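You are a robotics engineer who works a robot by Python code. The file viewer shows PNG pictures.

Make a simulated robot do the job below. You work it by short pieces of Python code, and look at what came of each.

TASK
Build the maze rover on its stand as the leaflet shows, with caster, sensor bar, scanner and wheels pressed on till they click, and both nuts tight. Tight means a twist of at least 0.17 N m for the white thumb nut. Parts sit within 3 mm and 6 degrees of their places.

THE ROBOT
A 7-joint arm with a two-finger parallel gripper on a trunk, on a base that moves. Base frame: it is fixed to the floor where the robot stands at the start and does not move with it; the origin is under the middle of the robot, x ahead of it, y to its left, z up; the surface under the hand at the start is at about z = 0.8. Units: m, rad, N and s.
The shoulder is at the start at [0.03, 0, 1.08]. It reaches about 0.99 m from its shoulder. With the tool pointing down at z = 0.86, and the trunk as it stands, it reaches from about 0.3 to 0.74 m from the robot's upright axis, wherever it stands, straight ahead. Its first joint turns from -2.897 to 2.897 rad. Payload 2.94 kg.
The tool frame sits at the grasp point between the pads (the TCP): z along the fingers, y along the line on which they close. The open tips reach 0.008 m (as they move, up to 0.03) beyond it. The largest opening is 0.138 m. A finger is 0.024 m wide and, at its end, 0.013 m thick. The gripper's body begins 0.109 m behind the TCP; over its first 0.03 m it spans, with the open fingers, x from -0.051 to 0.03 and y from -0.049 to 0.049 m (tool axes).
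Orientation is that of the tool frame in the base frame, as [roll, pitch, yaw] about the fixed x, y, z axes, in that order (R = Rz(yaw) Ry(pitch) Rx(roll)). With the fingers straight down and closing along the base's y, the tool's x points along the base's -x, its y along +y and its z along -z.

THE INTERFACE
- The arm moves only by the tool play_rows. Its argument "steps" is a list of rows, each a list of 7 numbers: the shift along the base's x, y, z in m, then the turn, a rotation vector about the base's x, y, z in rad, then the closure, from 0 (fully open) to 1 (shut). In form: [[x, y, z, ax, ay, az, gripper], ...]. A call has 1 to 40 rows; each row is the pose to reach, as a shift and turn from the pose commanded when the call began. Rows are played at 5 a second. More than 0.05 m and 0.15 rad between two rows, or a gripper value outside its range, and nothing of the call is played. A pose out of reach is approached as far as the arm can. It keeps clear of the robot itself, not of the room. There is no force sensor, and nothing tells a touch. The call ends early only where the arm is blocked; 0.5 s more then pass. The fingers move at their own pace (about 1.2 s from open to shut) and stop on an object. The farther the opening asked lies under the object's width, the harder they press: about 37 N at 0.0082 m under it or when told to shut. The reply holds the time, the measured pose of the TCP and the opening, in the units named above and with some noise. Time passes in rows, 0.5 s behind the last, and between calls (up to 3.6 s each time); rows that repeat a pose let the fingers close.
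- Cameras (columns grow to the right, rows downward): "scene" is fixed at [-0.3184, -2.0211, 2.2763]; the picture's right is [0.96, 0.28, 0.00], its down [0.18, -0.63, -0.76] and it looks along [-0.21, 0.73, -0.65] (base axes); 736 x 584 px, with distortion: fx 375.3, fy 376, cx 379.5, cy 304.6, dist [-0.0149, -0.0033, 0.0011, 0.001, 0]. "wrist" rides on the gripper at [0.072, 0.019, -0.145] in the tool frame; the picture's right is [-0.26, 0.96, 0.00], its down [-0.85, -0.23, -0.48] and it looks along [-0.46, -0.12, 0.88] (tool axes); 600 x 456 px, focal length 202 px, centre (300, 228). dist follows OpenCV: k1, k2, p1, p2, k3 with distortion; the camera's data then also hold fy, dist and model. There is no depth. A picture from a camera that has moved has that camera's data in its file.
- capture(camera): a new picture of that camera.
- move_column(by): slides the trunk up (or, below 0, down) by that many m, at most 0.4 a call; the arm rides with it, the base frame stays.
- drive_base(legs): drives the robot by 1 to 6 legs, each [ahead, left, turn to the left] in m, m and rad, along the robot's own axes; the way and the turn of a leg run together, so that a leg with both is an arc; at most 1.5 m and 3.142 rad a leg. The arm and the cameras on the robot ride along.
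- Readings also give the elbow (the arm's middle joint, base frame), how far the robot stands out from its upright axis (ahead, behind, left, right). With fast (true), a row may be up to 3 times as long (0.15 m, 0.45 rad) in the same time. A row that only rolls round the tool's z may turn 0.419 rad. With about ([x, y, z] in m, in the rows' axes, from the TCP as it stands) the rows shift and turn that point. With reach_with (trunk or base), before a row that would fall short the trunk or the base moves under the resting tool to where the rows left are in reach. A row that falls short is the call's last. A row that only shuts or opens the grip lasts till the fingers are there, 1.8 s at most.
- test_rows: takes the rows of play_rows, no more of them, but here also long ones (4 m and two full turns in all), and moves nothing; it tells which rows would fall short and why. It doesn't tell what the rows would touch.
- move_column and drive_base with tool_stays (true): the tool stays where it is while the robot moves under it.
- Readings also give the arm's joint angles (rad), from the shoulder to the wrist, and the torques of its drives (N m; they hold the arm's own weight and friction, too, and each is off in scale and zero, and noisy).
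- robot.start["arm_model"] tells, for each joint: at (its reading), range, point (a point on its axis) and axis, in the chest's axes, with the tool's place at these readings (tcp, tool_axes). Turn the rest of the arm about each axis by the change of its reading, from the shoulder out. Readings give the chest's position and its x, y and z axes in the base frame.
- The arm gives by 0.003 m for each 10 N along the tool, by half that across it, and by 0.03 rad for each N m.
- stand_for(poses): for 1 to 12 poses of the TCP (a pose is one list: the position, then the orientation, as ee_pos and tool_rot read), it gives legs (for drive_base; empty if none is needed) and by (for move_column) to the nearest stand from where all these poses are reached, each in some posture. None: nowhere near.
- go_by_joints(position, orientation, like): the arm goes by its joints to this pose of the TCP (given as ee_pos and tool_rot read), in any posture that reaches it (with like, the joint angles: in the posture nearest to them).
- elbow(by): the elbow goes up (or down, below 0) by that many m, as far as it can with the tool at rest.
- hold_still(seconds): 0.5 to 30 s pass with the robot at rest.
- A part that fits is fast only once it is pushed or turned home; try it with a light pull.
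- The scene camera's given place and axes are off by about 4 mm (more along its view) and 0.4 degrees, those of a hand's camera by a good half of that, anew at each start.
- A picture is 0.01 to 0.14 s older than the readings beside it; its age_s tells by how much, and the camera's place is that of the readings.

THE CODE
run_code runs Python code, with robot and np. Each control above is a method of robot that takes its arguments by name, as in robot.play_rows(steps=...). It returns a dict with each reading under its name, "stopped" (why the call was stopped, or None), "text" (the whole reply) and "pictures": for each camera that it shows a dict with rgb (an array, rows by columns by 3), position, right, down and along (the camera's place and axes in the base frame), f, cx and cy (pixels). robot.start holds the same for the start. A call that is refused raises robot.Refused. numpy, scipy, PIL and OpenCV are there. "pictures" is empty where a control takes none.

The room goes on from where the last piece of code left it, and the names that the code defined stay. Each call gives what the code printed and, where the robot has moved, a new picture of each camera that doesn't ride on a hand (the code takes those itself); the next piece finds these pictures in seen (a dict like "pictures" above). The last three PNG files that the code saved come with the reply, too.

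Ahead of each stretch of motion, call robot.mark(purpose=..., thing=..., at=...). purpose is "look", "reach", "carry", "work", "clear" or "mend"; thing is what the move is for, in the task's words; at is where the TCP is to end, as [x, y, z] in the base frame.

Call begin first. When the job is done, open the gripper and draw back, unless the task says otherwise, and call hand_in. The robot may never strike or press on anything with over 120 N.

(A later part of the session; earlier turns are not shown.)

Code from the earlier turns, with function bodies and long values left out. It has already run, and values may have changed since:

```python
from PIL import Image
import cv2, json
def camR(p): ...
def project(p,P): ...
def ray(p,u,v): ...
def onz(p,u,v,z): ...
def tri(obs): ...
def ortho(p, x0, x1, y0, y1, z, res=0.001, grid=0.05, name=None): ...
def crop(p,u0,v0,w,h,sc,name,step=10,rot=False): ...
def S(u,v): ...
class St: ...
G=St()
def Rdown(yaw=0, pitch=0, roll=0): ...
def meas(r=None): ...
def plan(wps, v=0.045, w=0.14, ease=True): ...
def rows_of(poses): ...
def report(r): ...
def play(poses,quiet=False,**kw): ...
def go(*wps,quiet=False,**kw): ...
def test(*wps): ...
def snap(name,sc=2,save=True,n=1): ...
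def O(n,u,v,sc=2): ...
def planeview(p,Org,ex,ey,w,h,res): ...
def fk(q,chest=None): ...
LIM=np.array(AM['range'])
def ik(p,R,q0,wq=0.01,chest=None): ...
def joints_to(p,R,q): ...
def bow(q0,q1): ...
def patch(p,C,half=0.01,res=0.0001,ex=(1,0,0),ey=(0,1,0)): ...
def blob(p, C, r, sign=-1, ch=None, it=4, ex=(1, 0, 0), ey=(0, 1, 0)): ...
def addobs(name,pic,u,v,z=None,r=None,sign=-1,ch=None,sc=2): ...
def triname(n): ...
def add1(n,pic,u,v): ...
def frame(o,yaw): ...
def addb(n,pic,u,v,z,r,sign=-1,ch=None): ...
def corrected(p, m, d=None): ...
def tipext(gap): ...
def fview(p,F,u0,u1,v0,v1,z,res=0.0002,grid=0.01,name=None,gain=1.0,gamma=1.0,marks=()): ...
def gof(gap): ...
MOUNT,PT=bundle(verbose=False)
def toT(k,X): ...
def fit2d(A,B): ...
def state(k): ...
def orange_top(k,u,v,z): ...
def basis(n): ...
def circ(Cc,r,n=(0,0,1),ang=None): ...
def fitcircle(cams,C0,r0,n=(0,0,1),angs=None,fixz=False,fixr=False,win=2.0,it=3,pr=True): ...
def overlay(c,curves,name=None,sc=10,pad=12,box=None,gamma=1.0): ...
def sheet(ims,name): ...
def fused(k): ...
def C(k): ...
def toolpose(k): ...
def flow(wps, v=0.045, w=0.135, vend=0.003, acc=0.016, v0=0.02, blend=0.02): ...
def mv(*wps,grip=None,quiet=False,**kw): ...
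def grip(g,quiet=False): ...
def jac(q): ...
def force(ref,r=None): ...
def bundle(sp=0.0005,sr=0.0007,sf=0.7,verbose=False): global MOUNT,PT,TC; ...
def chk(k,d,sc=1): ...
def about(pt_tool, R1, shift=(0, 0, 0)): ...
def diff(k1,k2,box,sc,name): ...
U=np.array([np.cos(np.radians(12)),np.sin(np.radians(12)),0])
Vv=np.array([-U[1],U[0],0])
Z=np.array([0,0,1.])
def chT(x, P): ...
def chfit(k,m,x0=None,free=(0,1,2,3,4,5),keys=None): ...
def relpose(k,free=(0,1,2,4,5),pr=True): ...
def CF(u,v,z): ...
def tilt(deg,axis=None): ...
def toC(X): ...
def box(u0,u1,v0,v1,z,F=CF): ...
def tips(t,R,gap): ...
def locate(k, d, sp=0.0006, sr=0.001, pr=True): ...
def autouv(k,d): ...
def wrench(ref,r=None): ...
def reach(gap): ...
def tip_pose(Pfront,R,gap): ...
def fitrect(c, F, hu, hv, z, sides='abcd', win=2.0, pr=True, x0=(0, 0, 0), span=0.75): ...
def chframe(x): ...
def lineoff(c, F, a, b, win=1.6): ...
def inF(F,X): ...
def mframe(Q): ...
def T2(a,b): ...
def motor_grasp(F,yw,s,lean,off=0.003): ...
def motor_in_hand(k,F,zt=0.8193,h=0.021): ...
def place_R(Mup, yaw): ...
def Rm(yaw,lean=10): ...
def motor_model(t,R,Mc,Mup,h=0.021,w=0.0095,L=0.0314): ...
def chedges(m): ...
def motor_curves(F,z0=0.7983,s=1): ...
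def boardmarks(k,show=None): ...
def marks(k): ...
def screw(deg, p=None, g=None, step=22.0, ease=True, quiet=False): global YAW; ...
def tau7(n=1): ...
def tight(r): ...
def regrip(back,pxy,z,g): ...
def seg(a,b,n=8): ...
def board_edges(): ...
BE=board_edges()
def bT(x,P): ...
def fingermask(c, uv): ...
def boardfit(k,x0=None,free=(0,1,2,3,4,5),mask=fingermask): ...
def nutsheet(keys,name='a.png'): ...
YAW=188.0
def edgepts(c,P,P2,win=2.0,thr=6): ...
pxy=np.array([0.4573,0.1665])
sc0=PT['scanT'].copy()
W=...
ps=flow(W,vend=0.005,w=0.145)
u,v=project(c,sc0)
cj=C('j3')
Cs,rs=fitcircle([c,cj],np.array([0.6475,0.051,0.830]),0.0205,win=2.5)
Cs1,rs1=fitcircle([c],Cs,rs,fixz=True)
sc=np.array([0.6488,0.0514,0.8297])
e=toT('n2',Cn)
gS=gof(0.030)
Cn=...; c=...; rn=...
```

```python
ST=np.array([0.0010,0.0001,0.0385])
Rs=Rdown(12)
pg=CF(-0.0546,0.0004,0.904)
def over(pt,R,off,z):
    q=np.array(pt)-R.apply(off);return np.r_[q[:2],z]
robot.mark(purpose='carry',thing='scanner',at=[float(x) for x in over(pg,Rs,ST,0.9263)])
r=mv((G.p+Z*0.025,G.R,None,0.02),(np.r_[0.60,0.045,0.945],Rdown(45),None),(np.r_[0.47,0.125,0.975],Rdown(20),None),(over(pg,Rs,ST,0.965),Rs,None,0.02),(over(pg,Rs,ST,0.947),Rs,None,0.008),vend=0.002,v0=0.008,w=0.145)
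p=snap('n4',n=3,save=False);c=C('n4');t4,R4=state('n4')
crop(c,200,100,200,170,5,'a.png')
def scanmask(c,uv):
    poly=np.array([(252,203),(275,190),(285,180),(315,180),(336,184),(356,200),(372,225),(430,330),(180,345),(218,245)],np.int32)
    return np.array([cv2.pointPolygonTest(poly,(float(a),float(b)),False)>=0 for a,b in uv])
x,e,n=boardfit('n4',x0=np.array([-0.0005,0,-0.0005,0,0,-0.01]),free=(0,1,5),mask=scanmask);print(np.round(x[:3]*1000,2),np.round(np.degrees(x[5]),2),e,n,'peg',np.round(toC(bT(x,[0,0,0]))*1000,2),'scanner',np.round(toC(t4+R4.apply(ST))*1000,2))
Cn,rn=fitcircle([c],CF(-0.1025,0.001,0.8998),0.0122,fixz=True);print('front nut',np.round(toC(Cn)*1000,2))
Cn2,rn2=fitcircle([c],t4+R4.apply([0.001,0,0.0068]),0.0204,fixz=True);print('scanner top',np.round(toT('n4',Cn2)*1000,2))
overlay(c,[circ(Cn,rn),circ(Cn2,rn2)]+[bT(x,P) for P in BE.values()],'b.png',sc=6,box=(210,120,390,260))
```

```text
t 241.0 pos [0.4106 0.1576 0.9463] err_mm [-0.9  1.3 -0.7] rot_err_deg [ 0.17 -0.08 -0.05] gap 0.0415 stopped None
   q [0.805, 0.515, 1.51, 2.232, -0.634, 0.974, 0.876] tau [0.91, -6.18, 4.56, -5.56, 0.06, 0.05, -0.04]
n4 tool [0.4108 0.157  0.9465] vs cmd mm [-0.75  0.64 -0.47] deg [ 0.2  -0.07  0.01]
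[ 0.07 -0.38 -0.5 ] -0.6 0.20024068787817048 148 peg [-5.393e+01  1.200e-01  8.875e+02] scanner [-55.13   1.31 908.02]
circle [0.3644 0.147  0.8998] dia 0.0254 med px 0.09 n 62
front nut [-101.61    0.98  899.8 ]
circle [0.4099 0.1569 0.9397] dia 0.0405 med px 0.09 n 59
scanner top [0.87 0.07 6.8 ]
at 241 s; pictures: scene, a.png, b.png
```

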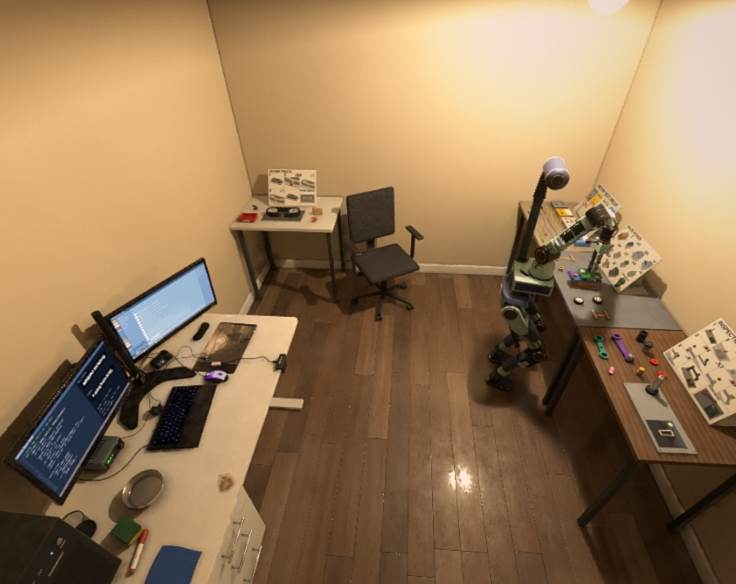

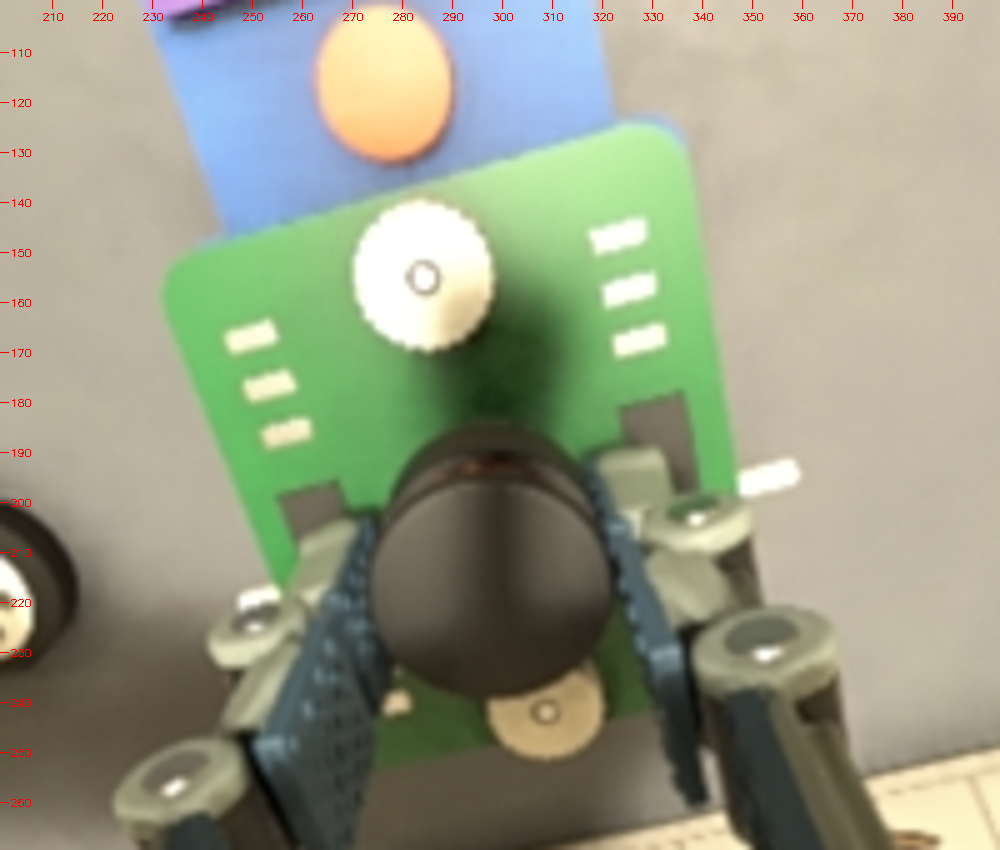

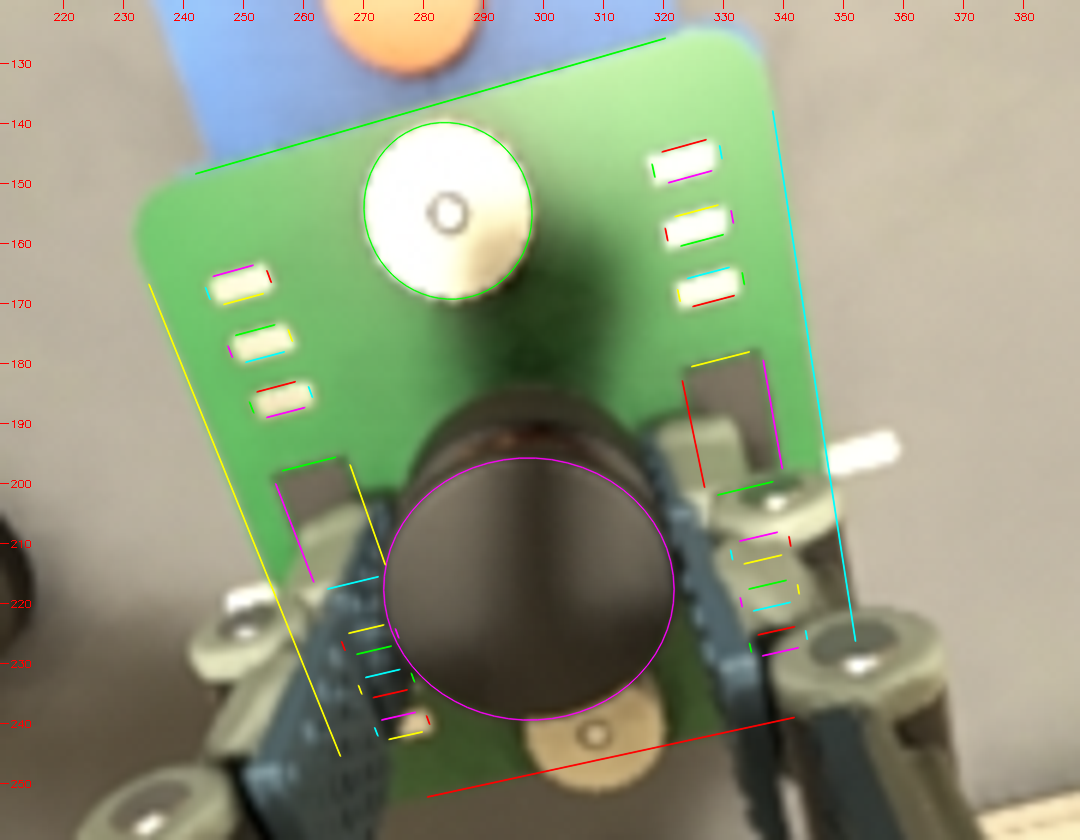

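```python
pP=G.p+U*0.0009-Vv*0.0008
mv((np.r_[pP[:2],0.9445],G.R,None,0.002),vend=0.0015,v0=0.002)
p=snap('n5',n=3,save=False);c=C('n5');t5,R5=state('n5')
x,e,n=boardfit('n5',x0=x,free=(0,1,5),mask=scanmask);d=toC(bT(x,[0,0,0]))+[0.0002,0.0002,0]-toC(t5+R5.apply(ST));print('peg-scanner',np.round(d*1000,2),e,n)
REF=G.last
if np.hypot(*d[:2])<0.001:
    r=mv((np.r_[pP[:2],0.9345],G.R,None,0.003),vend=0.002,v0=0.002);print('F',force(REF))
    p=snap('n6',n=3,save=False);c=C('n6');t6,R6=state('n6')
    crop(c,200,100,200,170,5,'a.png')
```

```text
t 241.6 pos [0.4119 0.1556 0.9445] err_mm [-0.7 -0.2  0. ] rot_err_deg [ 0.17 -0.08 -0.05] gap 0.0415 stopped None
   q [0.796, 0.518, 1.497, 2.232, -0.639, 0.97, 0.876] tau [-0.11, -5.94, 3.96, -5.71, -0.03, -0.02, 0.06]
n5 tool [0.4121 0.1561 0.9446] vs cmd mm [-0.43  0.3   0.14] deg [ 0.21 -0.04 -0.03]
peg-scanner [  0.3    0.36 -18.64] 0.1123303987646769 151
t 242.8 pos [0.4118 0.1569 0.9355] err_mm [-0.8  1.1  1. ] rot_err_deg [ 0.19 -0.19 -0.05] gap 0.0415 stopped None
   q [0.764, 0.532, 1.461, 2.248, -0.67, 0.944, 0.904] tau [0.06, -5.99, 3.95, -5.15, 0.24, 0.1, -0.06]
F [-1.2  0.  -0.2]
n6 tool [0.4115 0.1565 0.9351] vs cmd mm [-1.1   0.74  0.63] deg [ 0.19 -0.16 -0.01]
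at 243 s; pictures: scene, a.png
```

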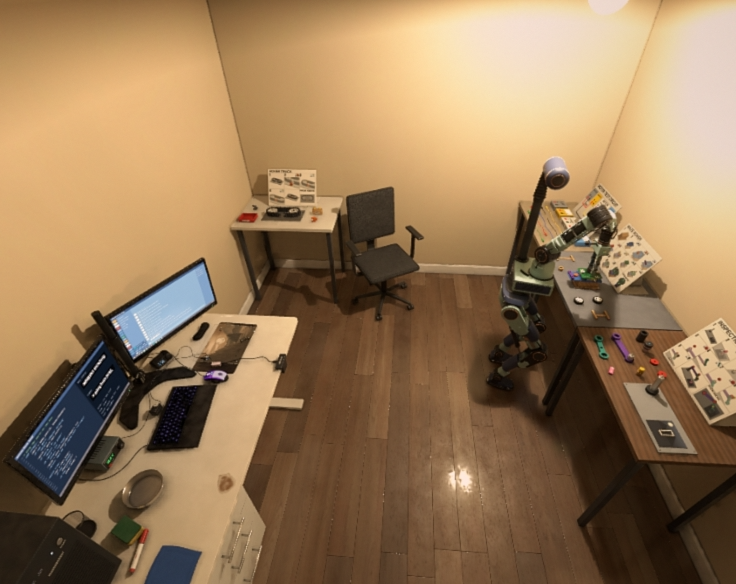

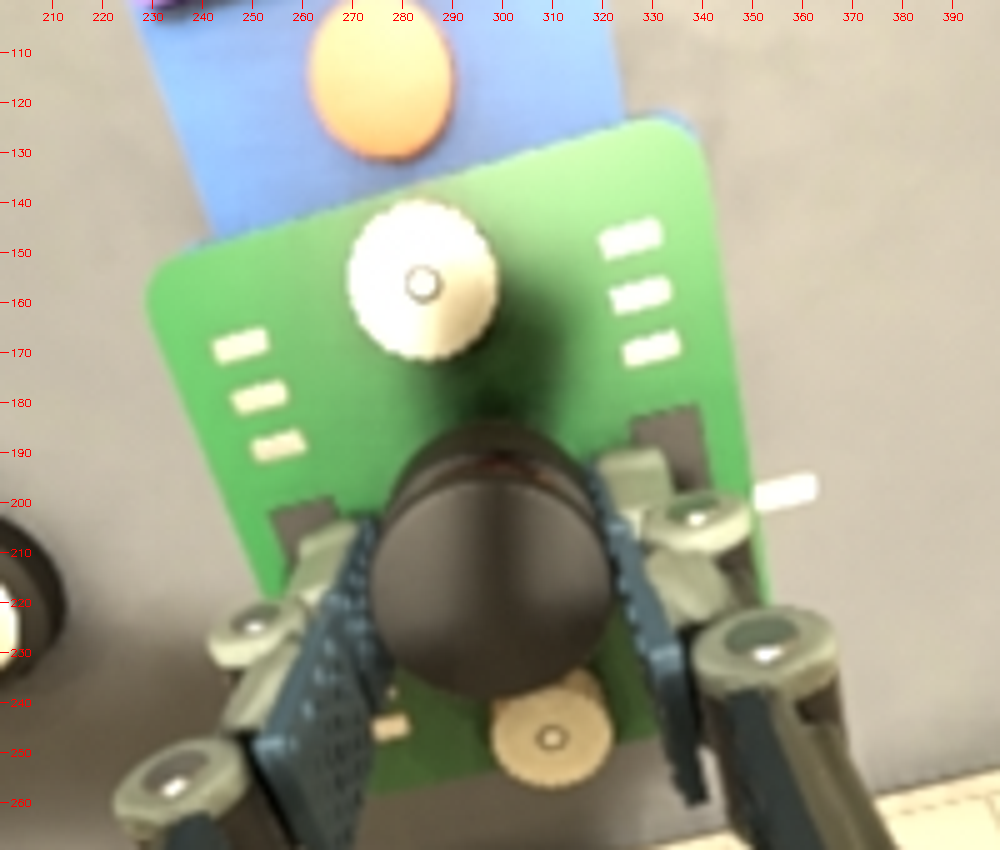

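```python
robot.mark(purpose='work',thing='scanner',at=[float(pP[0]),float(pP[1]),0.9263])
REF=G.last
r=mv((np.r_[pP[:2],0.9240],G.R,None,0.003),vend=0.002,v0=0.003);print('F',force(REF))
p=snap('n7',n=3,save=False);state('n7')
r=mv((np.r_[pP[:2],0.9172],G.R,None,0.003),vend=0.002,v0=0.002);print('F',force(REF))
p=snap('n8',n=3,save=False);state('n8')
diff('n7','n8',(200,100,200,170),5,'a.png')
for k in('n6','n7','n8'):
    xx,e,n=boardfit(k,x0=x,mask=scanmask);t,R=toolpose(k);o=bT(xx,[0,0,0]);nz=bT(xx,[0,0,1])-o
    Cn2,rn2=fitcircle([C(k)],t+R.apply([0.001,0,0.0068]),0.02025,fixr=True,pr=False)
    print(k,np.round(xx[:3]*1000,2),np.round(np.degrees(xx[3:]),2),'tcp above board',round((t-o)@nz*1000,2),'scanner top in tool',np.round(toT(k,Cn2)*1000,2))
```

```text
t 243.7 pos [0.4122 0.1574 0.926 ] err_mm [-0.4  1.6  2. ] rot_err_deg [ 0.08 -0.22 -0.05] gap 0.0415 stopped None
   q [0.733, 0.539, 1.424, 2.253, -0.689, 0.925, 0.916] tau [-0.01, -5.69, 3.04, -3.08, 0.1, 0.0, 0.06]
F [ 0.5  0.1 -8.2]
n7 tool [0.4117 0.1572 0.9259] vs cmd mm [-0.89  1.49  1.86] deg [ 0.14 -0.16 -0.03]
t 244.5 pos [0.4122 0.1574 0.926 ] err_mm [-0.4  1.6  8.8] rot_err_deg [ 0.08 -0.22 -0.05] gap 0.0415 stopped None
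   q [0.726, 0.541, 1.417, 2.251, -0.691, 0.925, 0.916] tau [-0.55, -3.58, 0.37, 0.41, -0.15, -0.85, 0.02]
F [  2.8   2.5 -28.2]
n8 tool [0.4116 0.1572 0.9258] vs cmd mm [-0.91  1.47  8.62] deg [ 0.13 -0.17 -0.03]
n6 [ 0.14 -0.33 -0.01] [ 1.32 -0.72 -0.39] tcp above board 47.11 scanner top in tool [0.98 0.16 6.53]
n7 [ 0.16  0.46 -0.69] [ 1.02 -0.89 -0.47] tcp above board 38.53 scanner top in tool [0.95 0.14 6.59]
n8 [ 0.14  0.42 -0.76] [ 1.04 -0.91 -0.47] tcp above board 38.56 scanner top in tool [0.93 0.15 6.63]
at 245 s; pictures: scene, a.png
```

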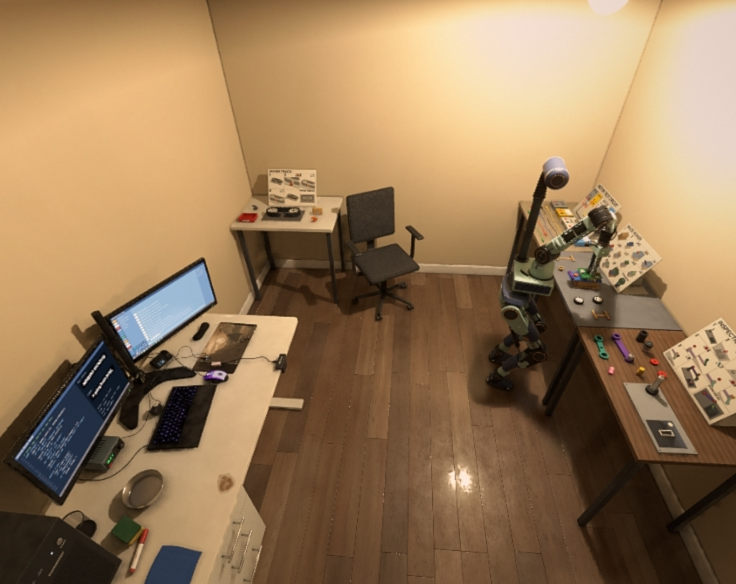

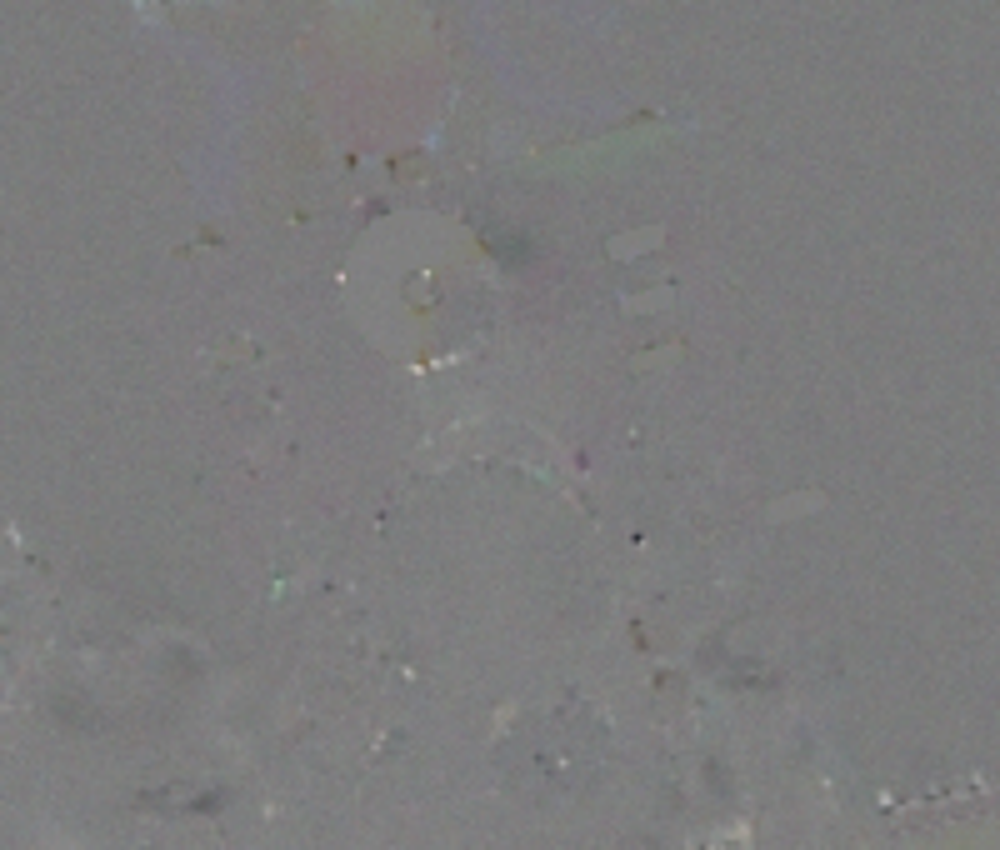

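```python
r=mv((np.r_[pP[0]-0.0003,pP[1]+0.0006,0.9297],G.R,None,0.004),vend=0.0015,v0=0.004);print('F',force(REF))
p=snap('n9',n=3,save=False);state('n9')
diff('n8','n9',(180,60,240,220),4,'a.png')
for k in('n9',):
    xx,e,n=boardfit(k,x0=x+[0,0,0.002,0,0,0],mask=scanmask);t,R=toolpose(k);o=bT(xx,[0,0,0]);nz=bT(xx,[0,0,1])-o
    print(k,np.round(xx[:3]*1000,2),np.round(np.degrees(xx[3:]),2),'tcp above board',round((t-o)@nz*1000,2))
```

```text
t 245.7 pos [0.4106 0.1563 0.9296] err_mm [-1.7 -0.1 -0.1] rot_err_deg [ 0.19 -0.19 -0.05] gap 0.0415 stopped None
   q [0.745, 0.531, 1.435, 2.255, -0.677, 0.925, 0.906] tau [0.05, -7.45, 4.5, -5.92, 0.12, 0.02, 0.04]
F [ 0.5 -0.   3.4]
n9 tool [0.4113 0.1562 0.9291] vs cmd mm [-0.97 -0.12 -0.55] deg [ 0.19 -0.21 -0.02]
n9 [-0.38 -0.41  2.47] [ 0.94 -0.91 -0.5 ] tcp above board 38.66
at 246 s; pictures: scene, a.png
```

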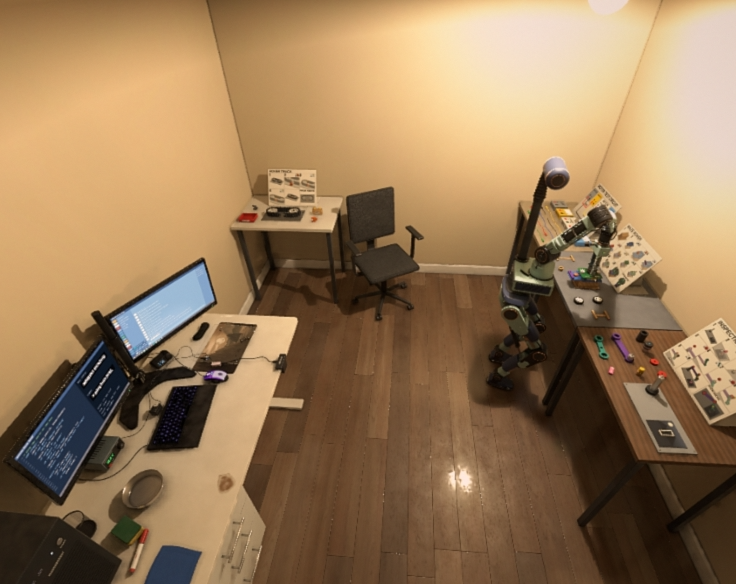

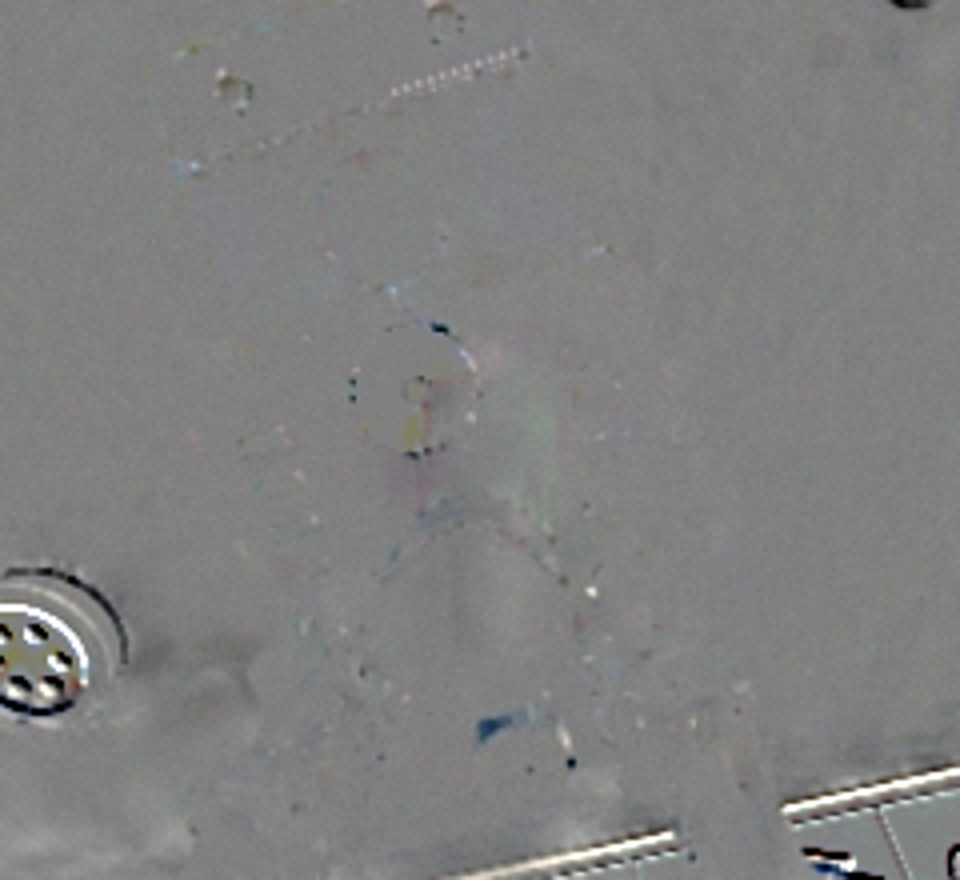

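```python
robot.mark(purpose='clear',thing='scanner',at=[float(pP[0]),float(pP[1]),0.975])
r=mv((np.r_[pP[0]-0.0003,pP[1]+0.0006,0.9252],G.R,None,0.003),vend=0.0015,v0=0.003,grip=gof(0.056));print('F',force(REF))
r=mv((np.r_[pP[0],pP[1],0.972],G.R,gof(0.066)),vend=0.015,v0=0.012)
p=snap('p0',n=3);c=C('p0')
for j in robot.start['arm_model']['joints'] if 'joints' in robot.start['arm_model'] else []: print(j)
print(robot.start['arm_model'].keys())
```

```text
t 246.5 pos [0.4128 0.1572 0.9245] err_mm [ 0.5  0.8 -0.7] rot_err_deg [ 0.08 -0.22 -0.11] gap 0.0554 stopped None
   q [0.731, 0.534, 1.417, 2.257, -0.686, 0.916, 0.913] tau [1.15, -6.28, 4.4, -4.96, 0.11, 0.01, -0.08]
F [ 0.6 -0.1 -0.4]
t 247.5 pos [0.4117 0.1555 0.9736] err_mm [-0.9 -0.3  1.6] rot_err_deg [ 0.23 -0.36  0.01] gap 0.0661 stopped None
   q [0.883, 0.497, 1.604, 2.199, -0.588, 1.035, 0.84] tau [-0.03, -4.74, 3.75, -6.37, 0.02, 0.13, -0.01]
dict_keys(['at', 'range', 'point', 'axis', 'slides', 'tcp', 'tool_axes'])
at 248 s; pictures: scene, p0.png
```

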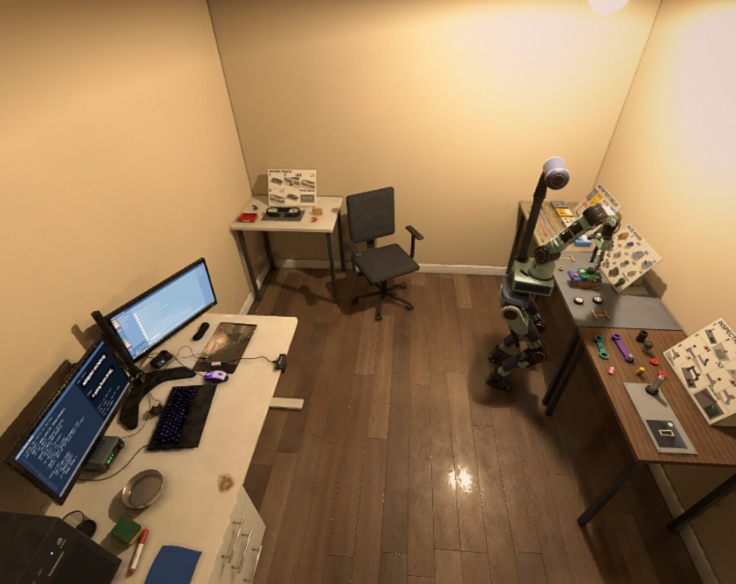

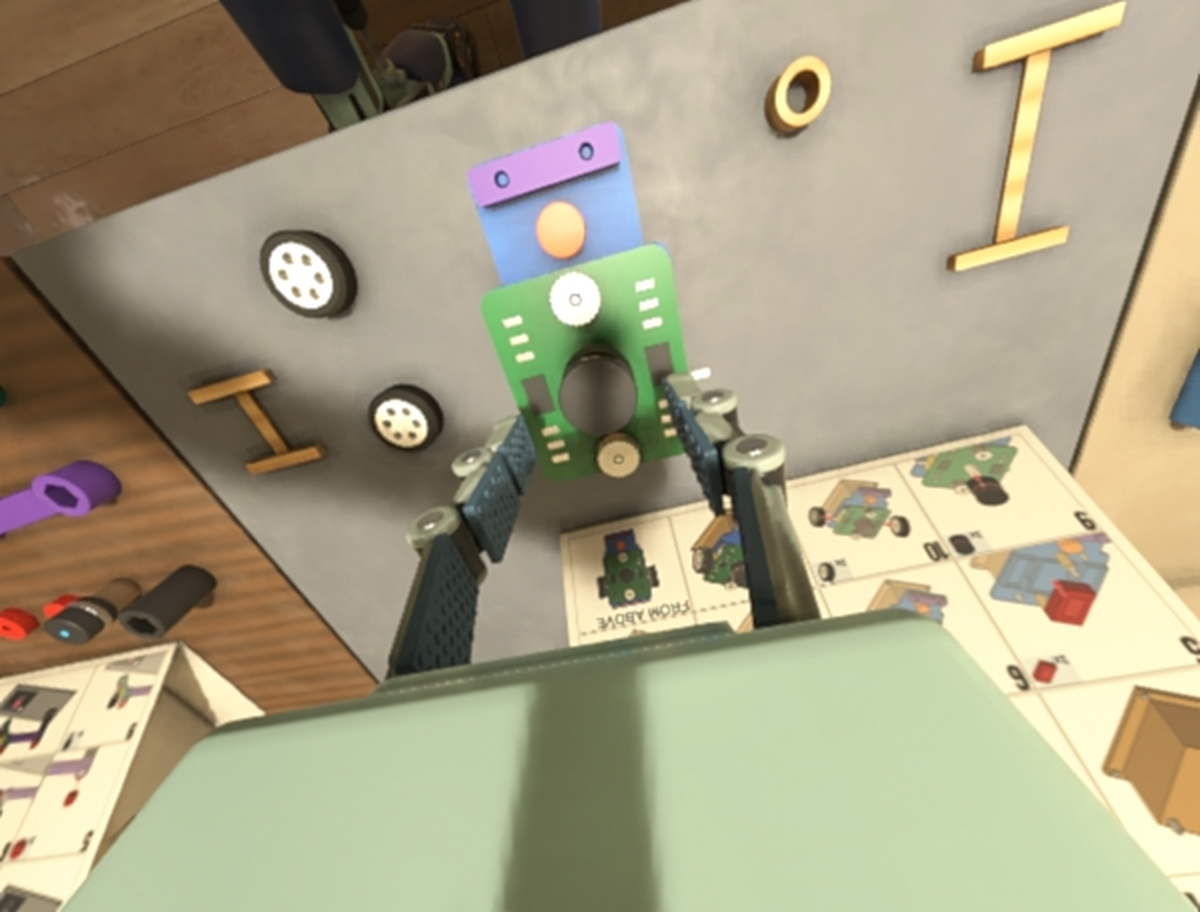

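```python
WH={}
for nm in('whA','whB'):
    ks=['k4','m4','p0']
    Cw,rw=fitcircle([C(k) for k in ks],PT[nm],0.0195,win=2.5);WH[nm]=Cw
    for k in ks: fitcircle([C(k)],Cw,rw,fixz=True)
ims=[]
for nm in('whA','whB'):
    row=[]
    for k in('k4','m4','p0'):
        cc=C(k);u,v=project(cc,WH[nm]-Z*0.01);u=int(u);v=int(v)
        w=WH[nm]*[1,1,0]
        row.append(overlay(cc,[circ(WH[nm],rw),circ(w+Z*0.816,0.0275),circ(w+Z*0.802,0.0275)],None,sc=6,box=(u-37,v-37,u+37,v+37),gamma=0.6))
    ims.append(np.hstack(row))
Image.fromarray(np.vstack(ims)).save('a.png')
print(LIM)
```

```text
circle [ 0.349  -0.0414  0.8201] dia 0.041 med px 0.3 n 182
circle [ 0.35   -0.041   0.8201] dia 0.0409 med px 0.1 n 62
circle [ 0.3487 -0.0412  0.8201] dia 0.0414 med px 0.1 n 62
circle [ 0.3488 -0.0419  0.8201] dia 0.0406 med px 0.1 n 62
circle [ 0.4598 -0.0046  0.821 ] dia 0.0406 med px 0.29 n 182
circle [ 0.4605 -0.0044  0.821 ] dia 0.0401 med px 0.09 n 62
circle [ 0.4595 -0.0045  0.821 ] dia 0.0408 med px 0.09 n 62
circle [ 0.459  -0.0052  0.821 ] dia 0.0409 med px 0.09 n 62
[[-2.86234  2.86234]
 [-1.46608  2.05949]
 [-2.56563  2.56563]
 [ 0.03491  2.56563]
 [-2.86234  2.86234]
 [-2.00713  2.00713]
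 [-3.00197  3.00197]]
at 248 s; pictures: a.png
```

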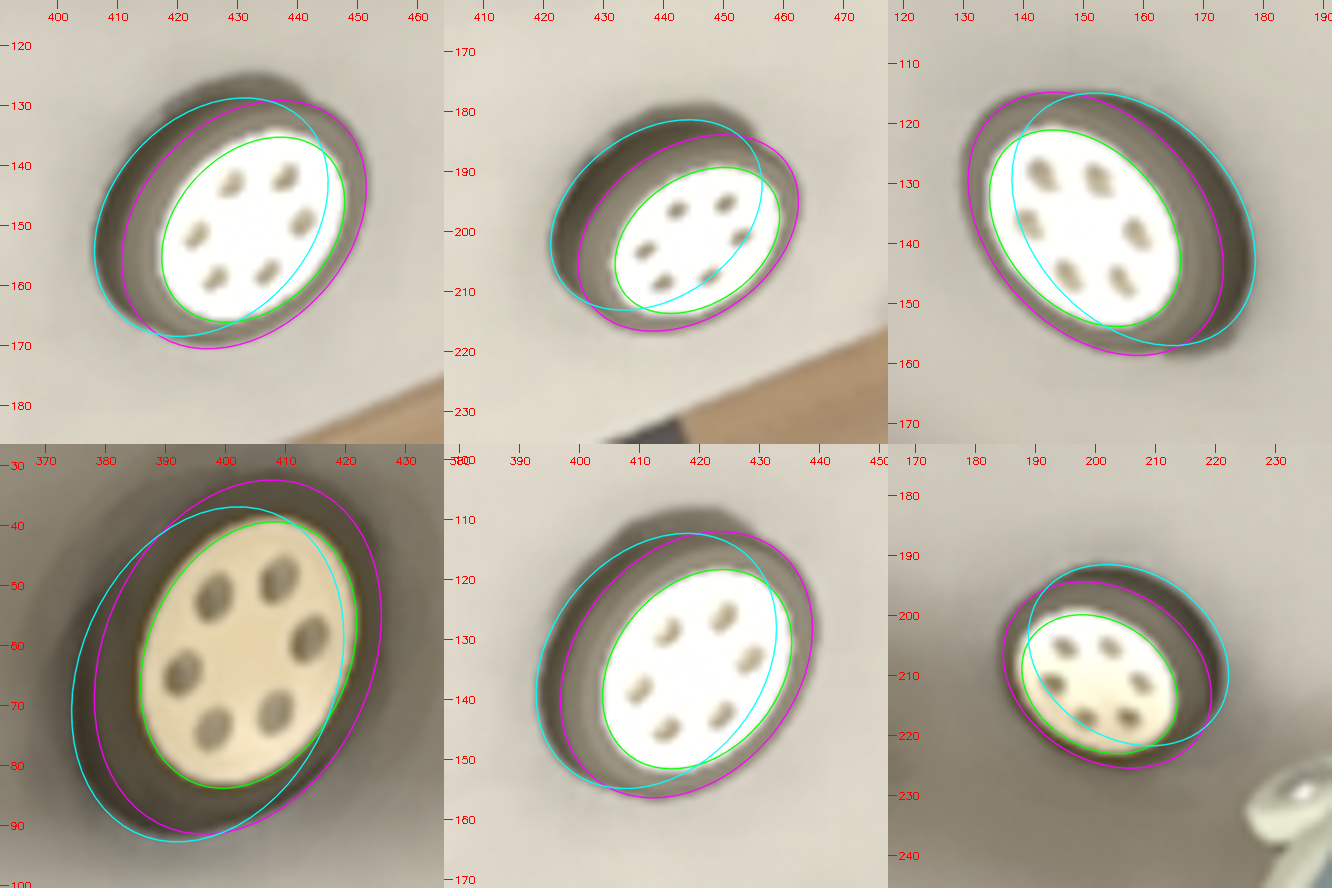

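```python
wA=np.array([0.3491,-0.0415,0.809]);wB=np.array([0.4597,-0.0048,0.809])
def WTof(al,s=0.007,clear=0.0025):
    a=np.radians(al);ztip=0.798+clear+0.012*np.sin(a);dz=0.809-ztip
    return np.array([s*np.cos(a)-dz*np.sin(a),0,reach(0.055)-(s*np.sin(a)+dz*np.cos(a))])
def tcpfor(w,R,WT): return np.array(w)-R.apply(WT)
def simpath(wps,q0,p0,R0):
    sv=(G.p,G.R);G.p,G.R=p0,R0;ps=flow(wps);G.p,G.R=sv
    q=np.array(q0);Q=[]
    for p,R,g in ps:
        q,e=ik(p,R,q,wq=0.02);Q.append(np.r_[q,e])
    return np.array(Q)
q0=np.array(G.last['joint angles'])
for al in(30,40):
    WT=WTof(al);print('alpha',al,WT)
    RpB=Rdown(12,al);RR_=Rdown(-78,al-90);RpA=Rdown(102,al);RL_=Rdown(102,al-90)
    seq=[(tcpfor(wB+Z*0.1,RpB,WT),RpB),(tcpfor(wB,RpB,WT),RpB),(tcpfor(wB+Z*0.03,RpB,WT),RpB),(tcpfor(CF(-0.0365,-0.11,0.878),RR_,WT),RR_),(tcpfor(CF(-0.0365,-0.062,0.874),RR_,WT),RR_),
         (tcpfor(CF(-0.0365,-0.12,0.90),RR_,WT),RR_),(tcpfor(wA+Z*0.08,Rdown(12,0),WT),Rdown(12,0)),(tcpfor(wA+Z*0.04,RpA,WT),RpA),(tcpfor(wA,RpA,WT),RpA),(tcpfor(CF(-0.15,-0.08,0.96),Rdown(102,0),WT),Rdown(102,0)),(tcpfor(CF(-0.0365,0.12,0.90),RL_,WT),RL_),(tcpfor(CF(-0.0365,0.062,0.874),RL_,WT),RL_)]
    q=q0;pp,Rp=G.p,G.R
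    for p_,R_ in seq:
        Q=simpath([(p_,R_)],q,pp,Rp);q=Q[-1,:7];pp,Rp=p_,R_
        pts=fk(q)[2]
        print(np.round(p_,3),np.round(q,2),'maxerr',round(Q[:,7].max(),3),'elbow',np.round(pts[3],2),'wrist',np.round(pts[5],2))
    test(*seq[:5]);test(*seq)
```

```text
alpha 30 [0.00481218 0.         0.02562523]
[ 0.451 -0.007  0.934] [ 1.75  0.47  1.77  2.55 -1.    0.38  0.6 ] maxerr 0.265 elbow [ 0.1  -0.16  1.4 ] wrist [ 0.35 -0.04  1.18]
[ 0.451 -0.007  0.834] [ 1.22  0.73  1.17  2.55 -1.95  0.45  1.37] maxerr 0.409 elbow [ 0.22 -0.23  1.34] wrist [ 0.37 -0.05  1.08]
[ 0.451 -0.007  0.864] [ 1.24  0.5   1.18  2.55 -1.68  0.25  1.21] maxerr 0.403 elbow [ 0.19 -0.16  1.39] wrist [ 0.37 -0.04  1.11]
[0.456 0.028 0.887] [ 1.29  1.2   1.11  1.94 -0.12  1.08  1.19] maxerr 0.299 elbow [ 0.22 -0.32  1.2 ] wrist [ 0.51 -0.2   1.02]
[0.446 0.075 0.883] [ 1.25  1.2   1.12  2.04 -0.11  0.95  1.23] maxerr 0.0 elbow [ 0.24 -0.31  1.2 ] wrist [ 0.5  -0.16  1.02]
[0.458 0.018 0.909] [ 1.31  1.17  1.15  1.93 -0.1   1.13  1.21] maxerr 0.0 elbow [ 0.22 -0.32  1.21] wrist [ 0.51 -0.21  1.04]
[ 0.354 -0.04   0.915] [ 1.63  0.78  1.79  2.53 -0.91  1.05  0.6 ] maxerr 0.0 elbow [ 0.12 -0.25  1.34] wrist [ 0.35 -0.04  1.19]
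[ 0.351 -0.05   0.874] [ 1.73  1.52  1.64  2.36 -1.    1.38 -1.2 ] maxerr 0.044 elbow [ 0.08 -0.36  1.1 ] wrist [ 0.38 -0.18  1.11]
[ 0.351 -0.05   0.834] [ 1.73  1.56  1.53  2.36 -1.1   1.33 -1.22] maxerr 0.0 elbow [ 0.08 -0.36  1.08] wrist [ 0.38 -0.18  1.07]
[0.333 0.062 0.986] [ 1.29  0.94  2.1   2.47 -0.79  1.36 -0.51] maxerr 0.0 elbow [ 0.21 -0.26  1.31] wrist [0.33 0.06 1.26]
[0.398 0.301 0.909] [-0.71  1.08  0.7   1.39 -0.94  1.99 -0.16] maxerr 0.0 elbow [0.33 0.23 1.23] wrist [0.35 0.53 1.04]
[0.41  0.244 0.883] [-0.6   1.04  0.68  1.59 -0.96  1.86 -0.11] maxerr 0.0 elbow [0.35 0.2  1.24] wrist [0.36 0.47 1.02]
would fall short: row 1, 2, 3, 4 (row 1: joint 4 at its end (1 is at the shoulder); short by 0.047 m and 0.14 rad; another posture of the arm reaches the last pose; with reach_with the robot looks for a place from which the rows are in reach)
would fall short: row 1, 2, 3, 4 (row 1: joint 4 at its end (1 is at the shoulder); short by 0.047 m and 0.14 rad; another posture of the arm reaches the last pose; with reach_with the robot looks for a place from which the rows are in reach)
alpha 40 [0.00485673 0.         0.02618824]
[ 0.447 -0.008  0.932] [ 1.83  0.37  1.71  2.55 -0.6   0.15  0.13] maxerr 0.621 elbow [ 0.1  -0.13  1.42] wrist [ 0.35 -0.07  1.18]
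[ 0.447 -0.008  0.832] [ 0.92  0.54  0.67  2.55 -0.26 -0.29 -0.37] maxerr 0.728 elbow [ 0.24 -0.15  1.38] wrist [ 0.36 -0.08  1.05]
[ 0.447 -0.008  0.862] [ 1.1   0.43  0.88  2.55 -0.23 -0.15 -0.34] maxerr 0.73 elbow [ 0.2  -0.14  1.4 ] wrist [ 0.36 -0.08  1.09]
[0.456 0.029 0.891] [0.91 0.71 0.61 2.02 0.4  1.04 0.74] maxerr 0.646 elbow [ 0.27 -0.19  1.33] wrist [ 0.5  -0.17  1.07]
[0.446 0.076 0.887] [0.86 0.7  0.65 2.11 0.45 0.94 0.75] maxerr 0.0 elbow [ 0.28 -0.18  1.34] wrist [ 0.49 -0.13  1.06]
[0.458 0.02  0.913] [0.93 0.67 0.61 2.   0.4  1.11 0.76] maxerr 0.0 elbow [ 0.26 -0.18  1.35] wrist [ 0.5  -0.18  1.09]
[ 0.354 -0.04   0.915] [ 1.01 -0.08  0.83  2.53  0.1   0.67 -0.47] maxerr 0.0 elbow [0.12 0.02 1.44] wrist [ 0.35 -0.04  1.19]
[ 0.352 -0.054  0.872] [ 1.21  0.55  0.62  2.26  0.2   0.95 -2.52] maxerr 0.049 elbow [ 0.19 -0.19  1.37] wrist [ 0.39 -0.23  1.08]
[ 0.352 -0.054  0.832] [ 1.17  0.67  0.57  2.25  0.15  0.85 -2.52] maxerr 0.0 elbow [ 0.21 -0.22  1.35] wrist [ 0.39 -0.23  1.04]
[0.333 0.063 0.986] [ 0.87 -0.49  0.9   2.47  0.44  1.04 -2.05] maxerr 0.0 elbow [0.02 0.13 1.41] wrist [0.33 0.06 1.26]
[0.399 0.3   0.913] [ 1.33 -1.32  1.84  1.51  0.44  1.54 -1.28] maxerr 0.0 elbow [0.05 0.35 1.16] wrist [0.36 0.5  1.09]
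[0.411 0.243 0.887] [ 1.32 -1.33  1.85  1.69  0.46  1.37 -1.35] maxerr 0.0 elbow [0.04 0.35 1.16] wrist [0.37 0.45 1.06]
would fall short: row 1, 2, 3, 4 (row 1: joint 4 at its end (1 is at the shoulder); short by 0.08 m and 0.332 rad; another posture of the arm reaches the last pose; with reach_with the robot looks for a place from which the rows are in reach)
would fall short: row 1, 2, 3, 4 (row 1: joint 4 at its end (1 is at the shoulder); short by 0.08 m and 0.332 rad; another posture of the arm reaches the last pose; with reach_with the robot looks for a place from which the rows are in reach)
at 248 s; pictures: scene
```

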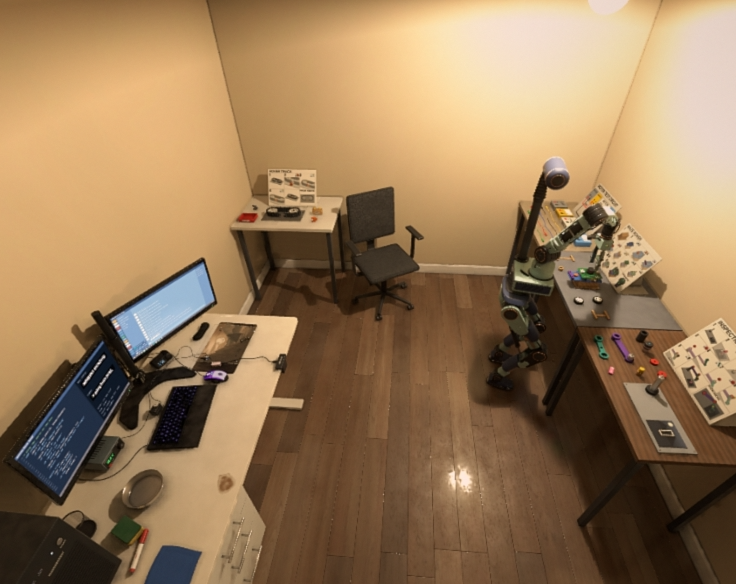

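```python
al=30;WT=WTof(al)
RR_=Rdown(-78,al-90);RL_=Rdown(102,al-90)
for yb in(45,60,75):
    RpB=Rdown(yb,al);RpA=Rdown(102,al)
    seq=[(tcpfor(wB+Z*0.1,RpB,WT),RpB),(tcpfor(wB,RpB,WT),RpB),(tcpfor(wB+Z*0.03,RpB,WT),RpB),(tcpfor(CF(-0.0365,-0.11,0.878),RR_,WT),RR_),(tcpfor(CF(-0.0365,-0.062,0.874),RR_,WT),RR_),
         (tcpfor(CF(-0.0365,-0.12,0.90),RR_,WT),RR_),(tcpfor(wA+Z*0.08+U*0.05,Rdown(12,0,-45),WT),Rdown(12,0,-45)),(tcpfor(wA+Z*0.04,RpA,WT),RpA),(tcpfor(wA,RpA,WT),RpA),(tcpfor(CF(-0.12,-0.08,0.96),Rdown(102,10),WT),Rdown(102,10)),(tcpfor(CF(-0.0365,0.12,0.90),RL_,WT),RL_),(tcpfor(CF(-0.0365,0.062,0.874),RL_,WT),RL_)]
    print('yaw',yb,'tool z of via',np.round(Rdown(12,0,-45).apply([0,0,1]),2))
    q=q0;pp,Rp=G.p,G.R
    for p_,R_ in seq[:5]:
        Q=simpath([(p_,R_)],q,pp,Rp);q=Q[-1,:7];pp,Rp=p_,R_
        pts=fk(q)[2]
        print(np.round(p_,3),np.round(q,2),'maxerr',round(Q[:,7].max(),3),'q4max',round(Q[:,3].max(),2),'elbow',np.round(pts[3],2),'wrist',np.round(pts[5],2))
    test(*seq[:5])
```

```text
yaw 45 tool z of via [ 0.15 -0.69 -0.71]
[ 0.454 -0.011  0.934] [ 1.71  1.1   1.75  2.49 -1.13  0.78 -0.03] maxerr 0.0 q4max 2.5 elbow [ 0.09 -0.32  1.25] wrist [ 0.36 -0.11  1.17]
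[ 0.454 -0.011  0.834] [ 1.57  1.17  1.37  2.53 -1.58  0.61  0.18] maxerr 0.0 q4max 2.53 elbow [ 0.13 -0.33  1.22] wrist [ 0.36 -0.11  1.07]
[ 0.454 -0.011  0.864] [ 1.62  1.15  1.49  2.53 -1.43  0.66  0.1 ] maxerr 0.0 q4max 2.53 elbow [ 0.12 -0.33  1.23] wrist [ 0.36 -0.11  1.1 ]
[0.456 0.028 0.887] [ 1.32  1.25  1.16  1.94 -0.19  1.09  1.26] maxerr 0.0 q4max 2.5 elbow [ 0.22 -0.33  1.18] wrist [ 0.51 -0.2   1.02]
[0.446 0.075 0.883] [ 1.27  1.24  1.16  2.04 -0.18  0.95  1.3 ] maxerr 0.0 q4max 2.04 elbow [ 0.23 -0.32  1.18] wrist [ 0.5  -0.16  1.02]
every row is in reach
yaw 60 tool z of via [ 0.15 -0.69 -0.71]
[ 0.455 -0.012  0.934] [ 1.65  1.25  1.74  2.38 -1.04  0.96 -0.38] maxerr 0.0 q4max 2.44 elbow [ 0.11 -0.34  1.2 ] wrist [ 0.39 -0.13  1.17]
[ 0.455 -0.012  0.834] [ 1.58  1.32  1.43  2.42 -1.35  0.79 -0.32] maxerr 0.0 q4max 2.42 elbow [ 0.13 -0.35  1.16] wrist [ 0.39 -0.13  1.07]
[ 0.455 -0.012  0.864] [ 1.6   1.3   1.52  2.42 -1.25  0.84 -0.34] maxerr 0.0 q4max 2.42 elbow [ 0.12 -0.35  1.17] wrist [ 0.39 -0.13  1.1 ]
[0.456 0.028 0.887] [ 1.29  1.2   1.11  1.94 -0.12  1.08  1.19] maxerr 0.0 q4max 2.4 elbow [ 0.22 -0.32  1.2 ] wrist [ 0.51 -0.2   1.02]
[0.446 0.075 0.883] [ 1.25  1.2   1.12  2.04 -0.11  0.95  1.23] maxerr 0.0 q4max 2.04 elbow [ 0.24 -0.31  1.2 ] wrist [ 0.5  -0.16  1.02]
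every row is in reach
yaw 75 tool z of via [ 0.15 -0.69 -0.71]
[ 0.457 -0.013  0.934] [ 1.56  1.34  1.74  2.26 -0.98  1.12 -0.67] maxerr 0.0 q4max 2.39 elbow [ 0.14 -0.35  1.17] wrist [ 0.42 -0.14  1.17]
[ 0.457 -0.013  0.834] [ 1.53  1.44  1.47  2.3  -1.22  0.98 -0.68] maxerr 0.0 q4max 2.3 elbow [ 0.15 -0.36  1.12] wrist [ 0.42 -0.14  1.07]
[ 0.457 -0.013  0.864] [ 1.55  1.41  1.55  2.3  -1.14  1.02 -0.67] maxerr 0.0 q4max 2.3 elbow [ 0.14 -0.35  1.14] wrist [ 0.42 -0.14  1.1 ]
[0.456 0.028 0.887] [ 1.27  1.16  1.08  1.94 -0.07  1.07  1.15] maxerr 0.0 q4max 2.28 elbow [ 0.23 -0.31  1.21] wrist [ 0.51 -0.2   1.02]
[0.446 0.075 0.883] [ 1.23  1.16  1.09  2.04 -0.06  0.94  1.18] maxerr 0.0 q4max 2.04 elbow [ 0.24 -0.31  1.21] wrist [ 0.5  -0.16  1.02]
every row is in reach
at 248 s; pictures: scene
```

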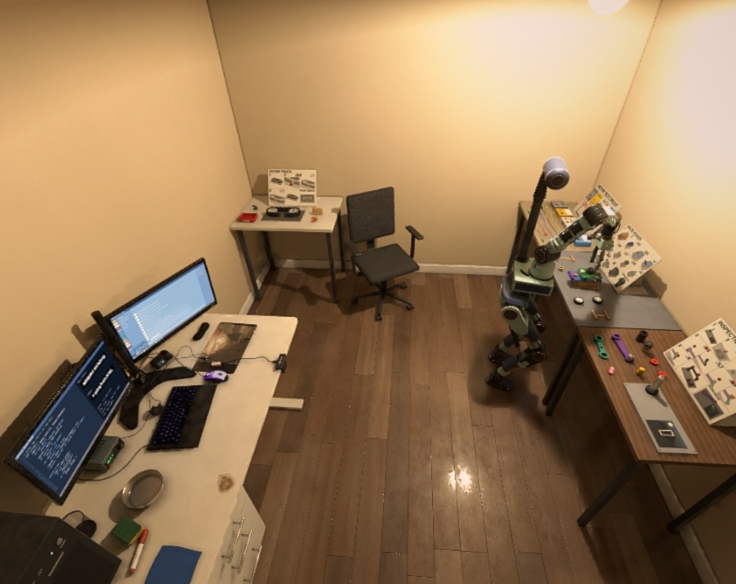

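```python
RpB=Rdown(60,30);gW0=gof(0.076)
pB=tcpfor(wB,RpB,WT)
robot.mark(purpose='reach',thing='wheel',at=[float(x) for x in pB])
r=mv((np.r_[0.44,0.04,0.965],Rdown(42,14),gW0),(pB+Z*0.075,Rdown(58,28),None),(pB+Z*0.035,RpB,None),vend=0.005,v0=0.02,w=0.14)
p=snap('p1',n=3);c=C('p1');t1,R1=state('p1')
Cw,rw=fitcircle([c,C('k4'),C('m4'),C('p0')],wB*[1,1,0]+Z*0.820,0.0203,win=2.5)
Cw1,rw=fitcircle([c],Cw,0.0203,fixz=True)
w=Cw1*[1,1,0]
overlay(c,[circ(Cw1,rw),circ(w+Z*0.816,0.0278),circ(w+Z*0.802,0.0278)]+tips(t1,R1,0.076),'a.png',sc=8,pad=10,gamma=0.7)
```

```text
t 250.0 pos [ 0.4546 -0.0113  0.8697] err_mm [-0.8  1.   1.1] rot_err_deg [ 0.18 -0.19 -0.02] gap 0.0758 stopped None
   q [1.616, 1.295, 1.539, 2.424, -1.234, 0.838, -0.347] tau [0.0, -9.51, 7.21, -1.04, 0.19, -0.83, 0.01]
p1 tool [ 0.4539 -0.0112  0.8699] vs cmd mm [-1.52  1.13  1.28] deg [ 0.19 -0.2   0.  ]
circle [ 0.4599 -0.0046  0.821 ] dia 0.0406 med px 0.21 n 242
circle [ 0.4601 -0.0047  0.821 ] dia 0.0407 med px 0.1 n 62
at 250 s; pictures: scene, p1.png, a.png
```

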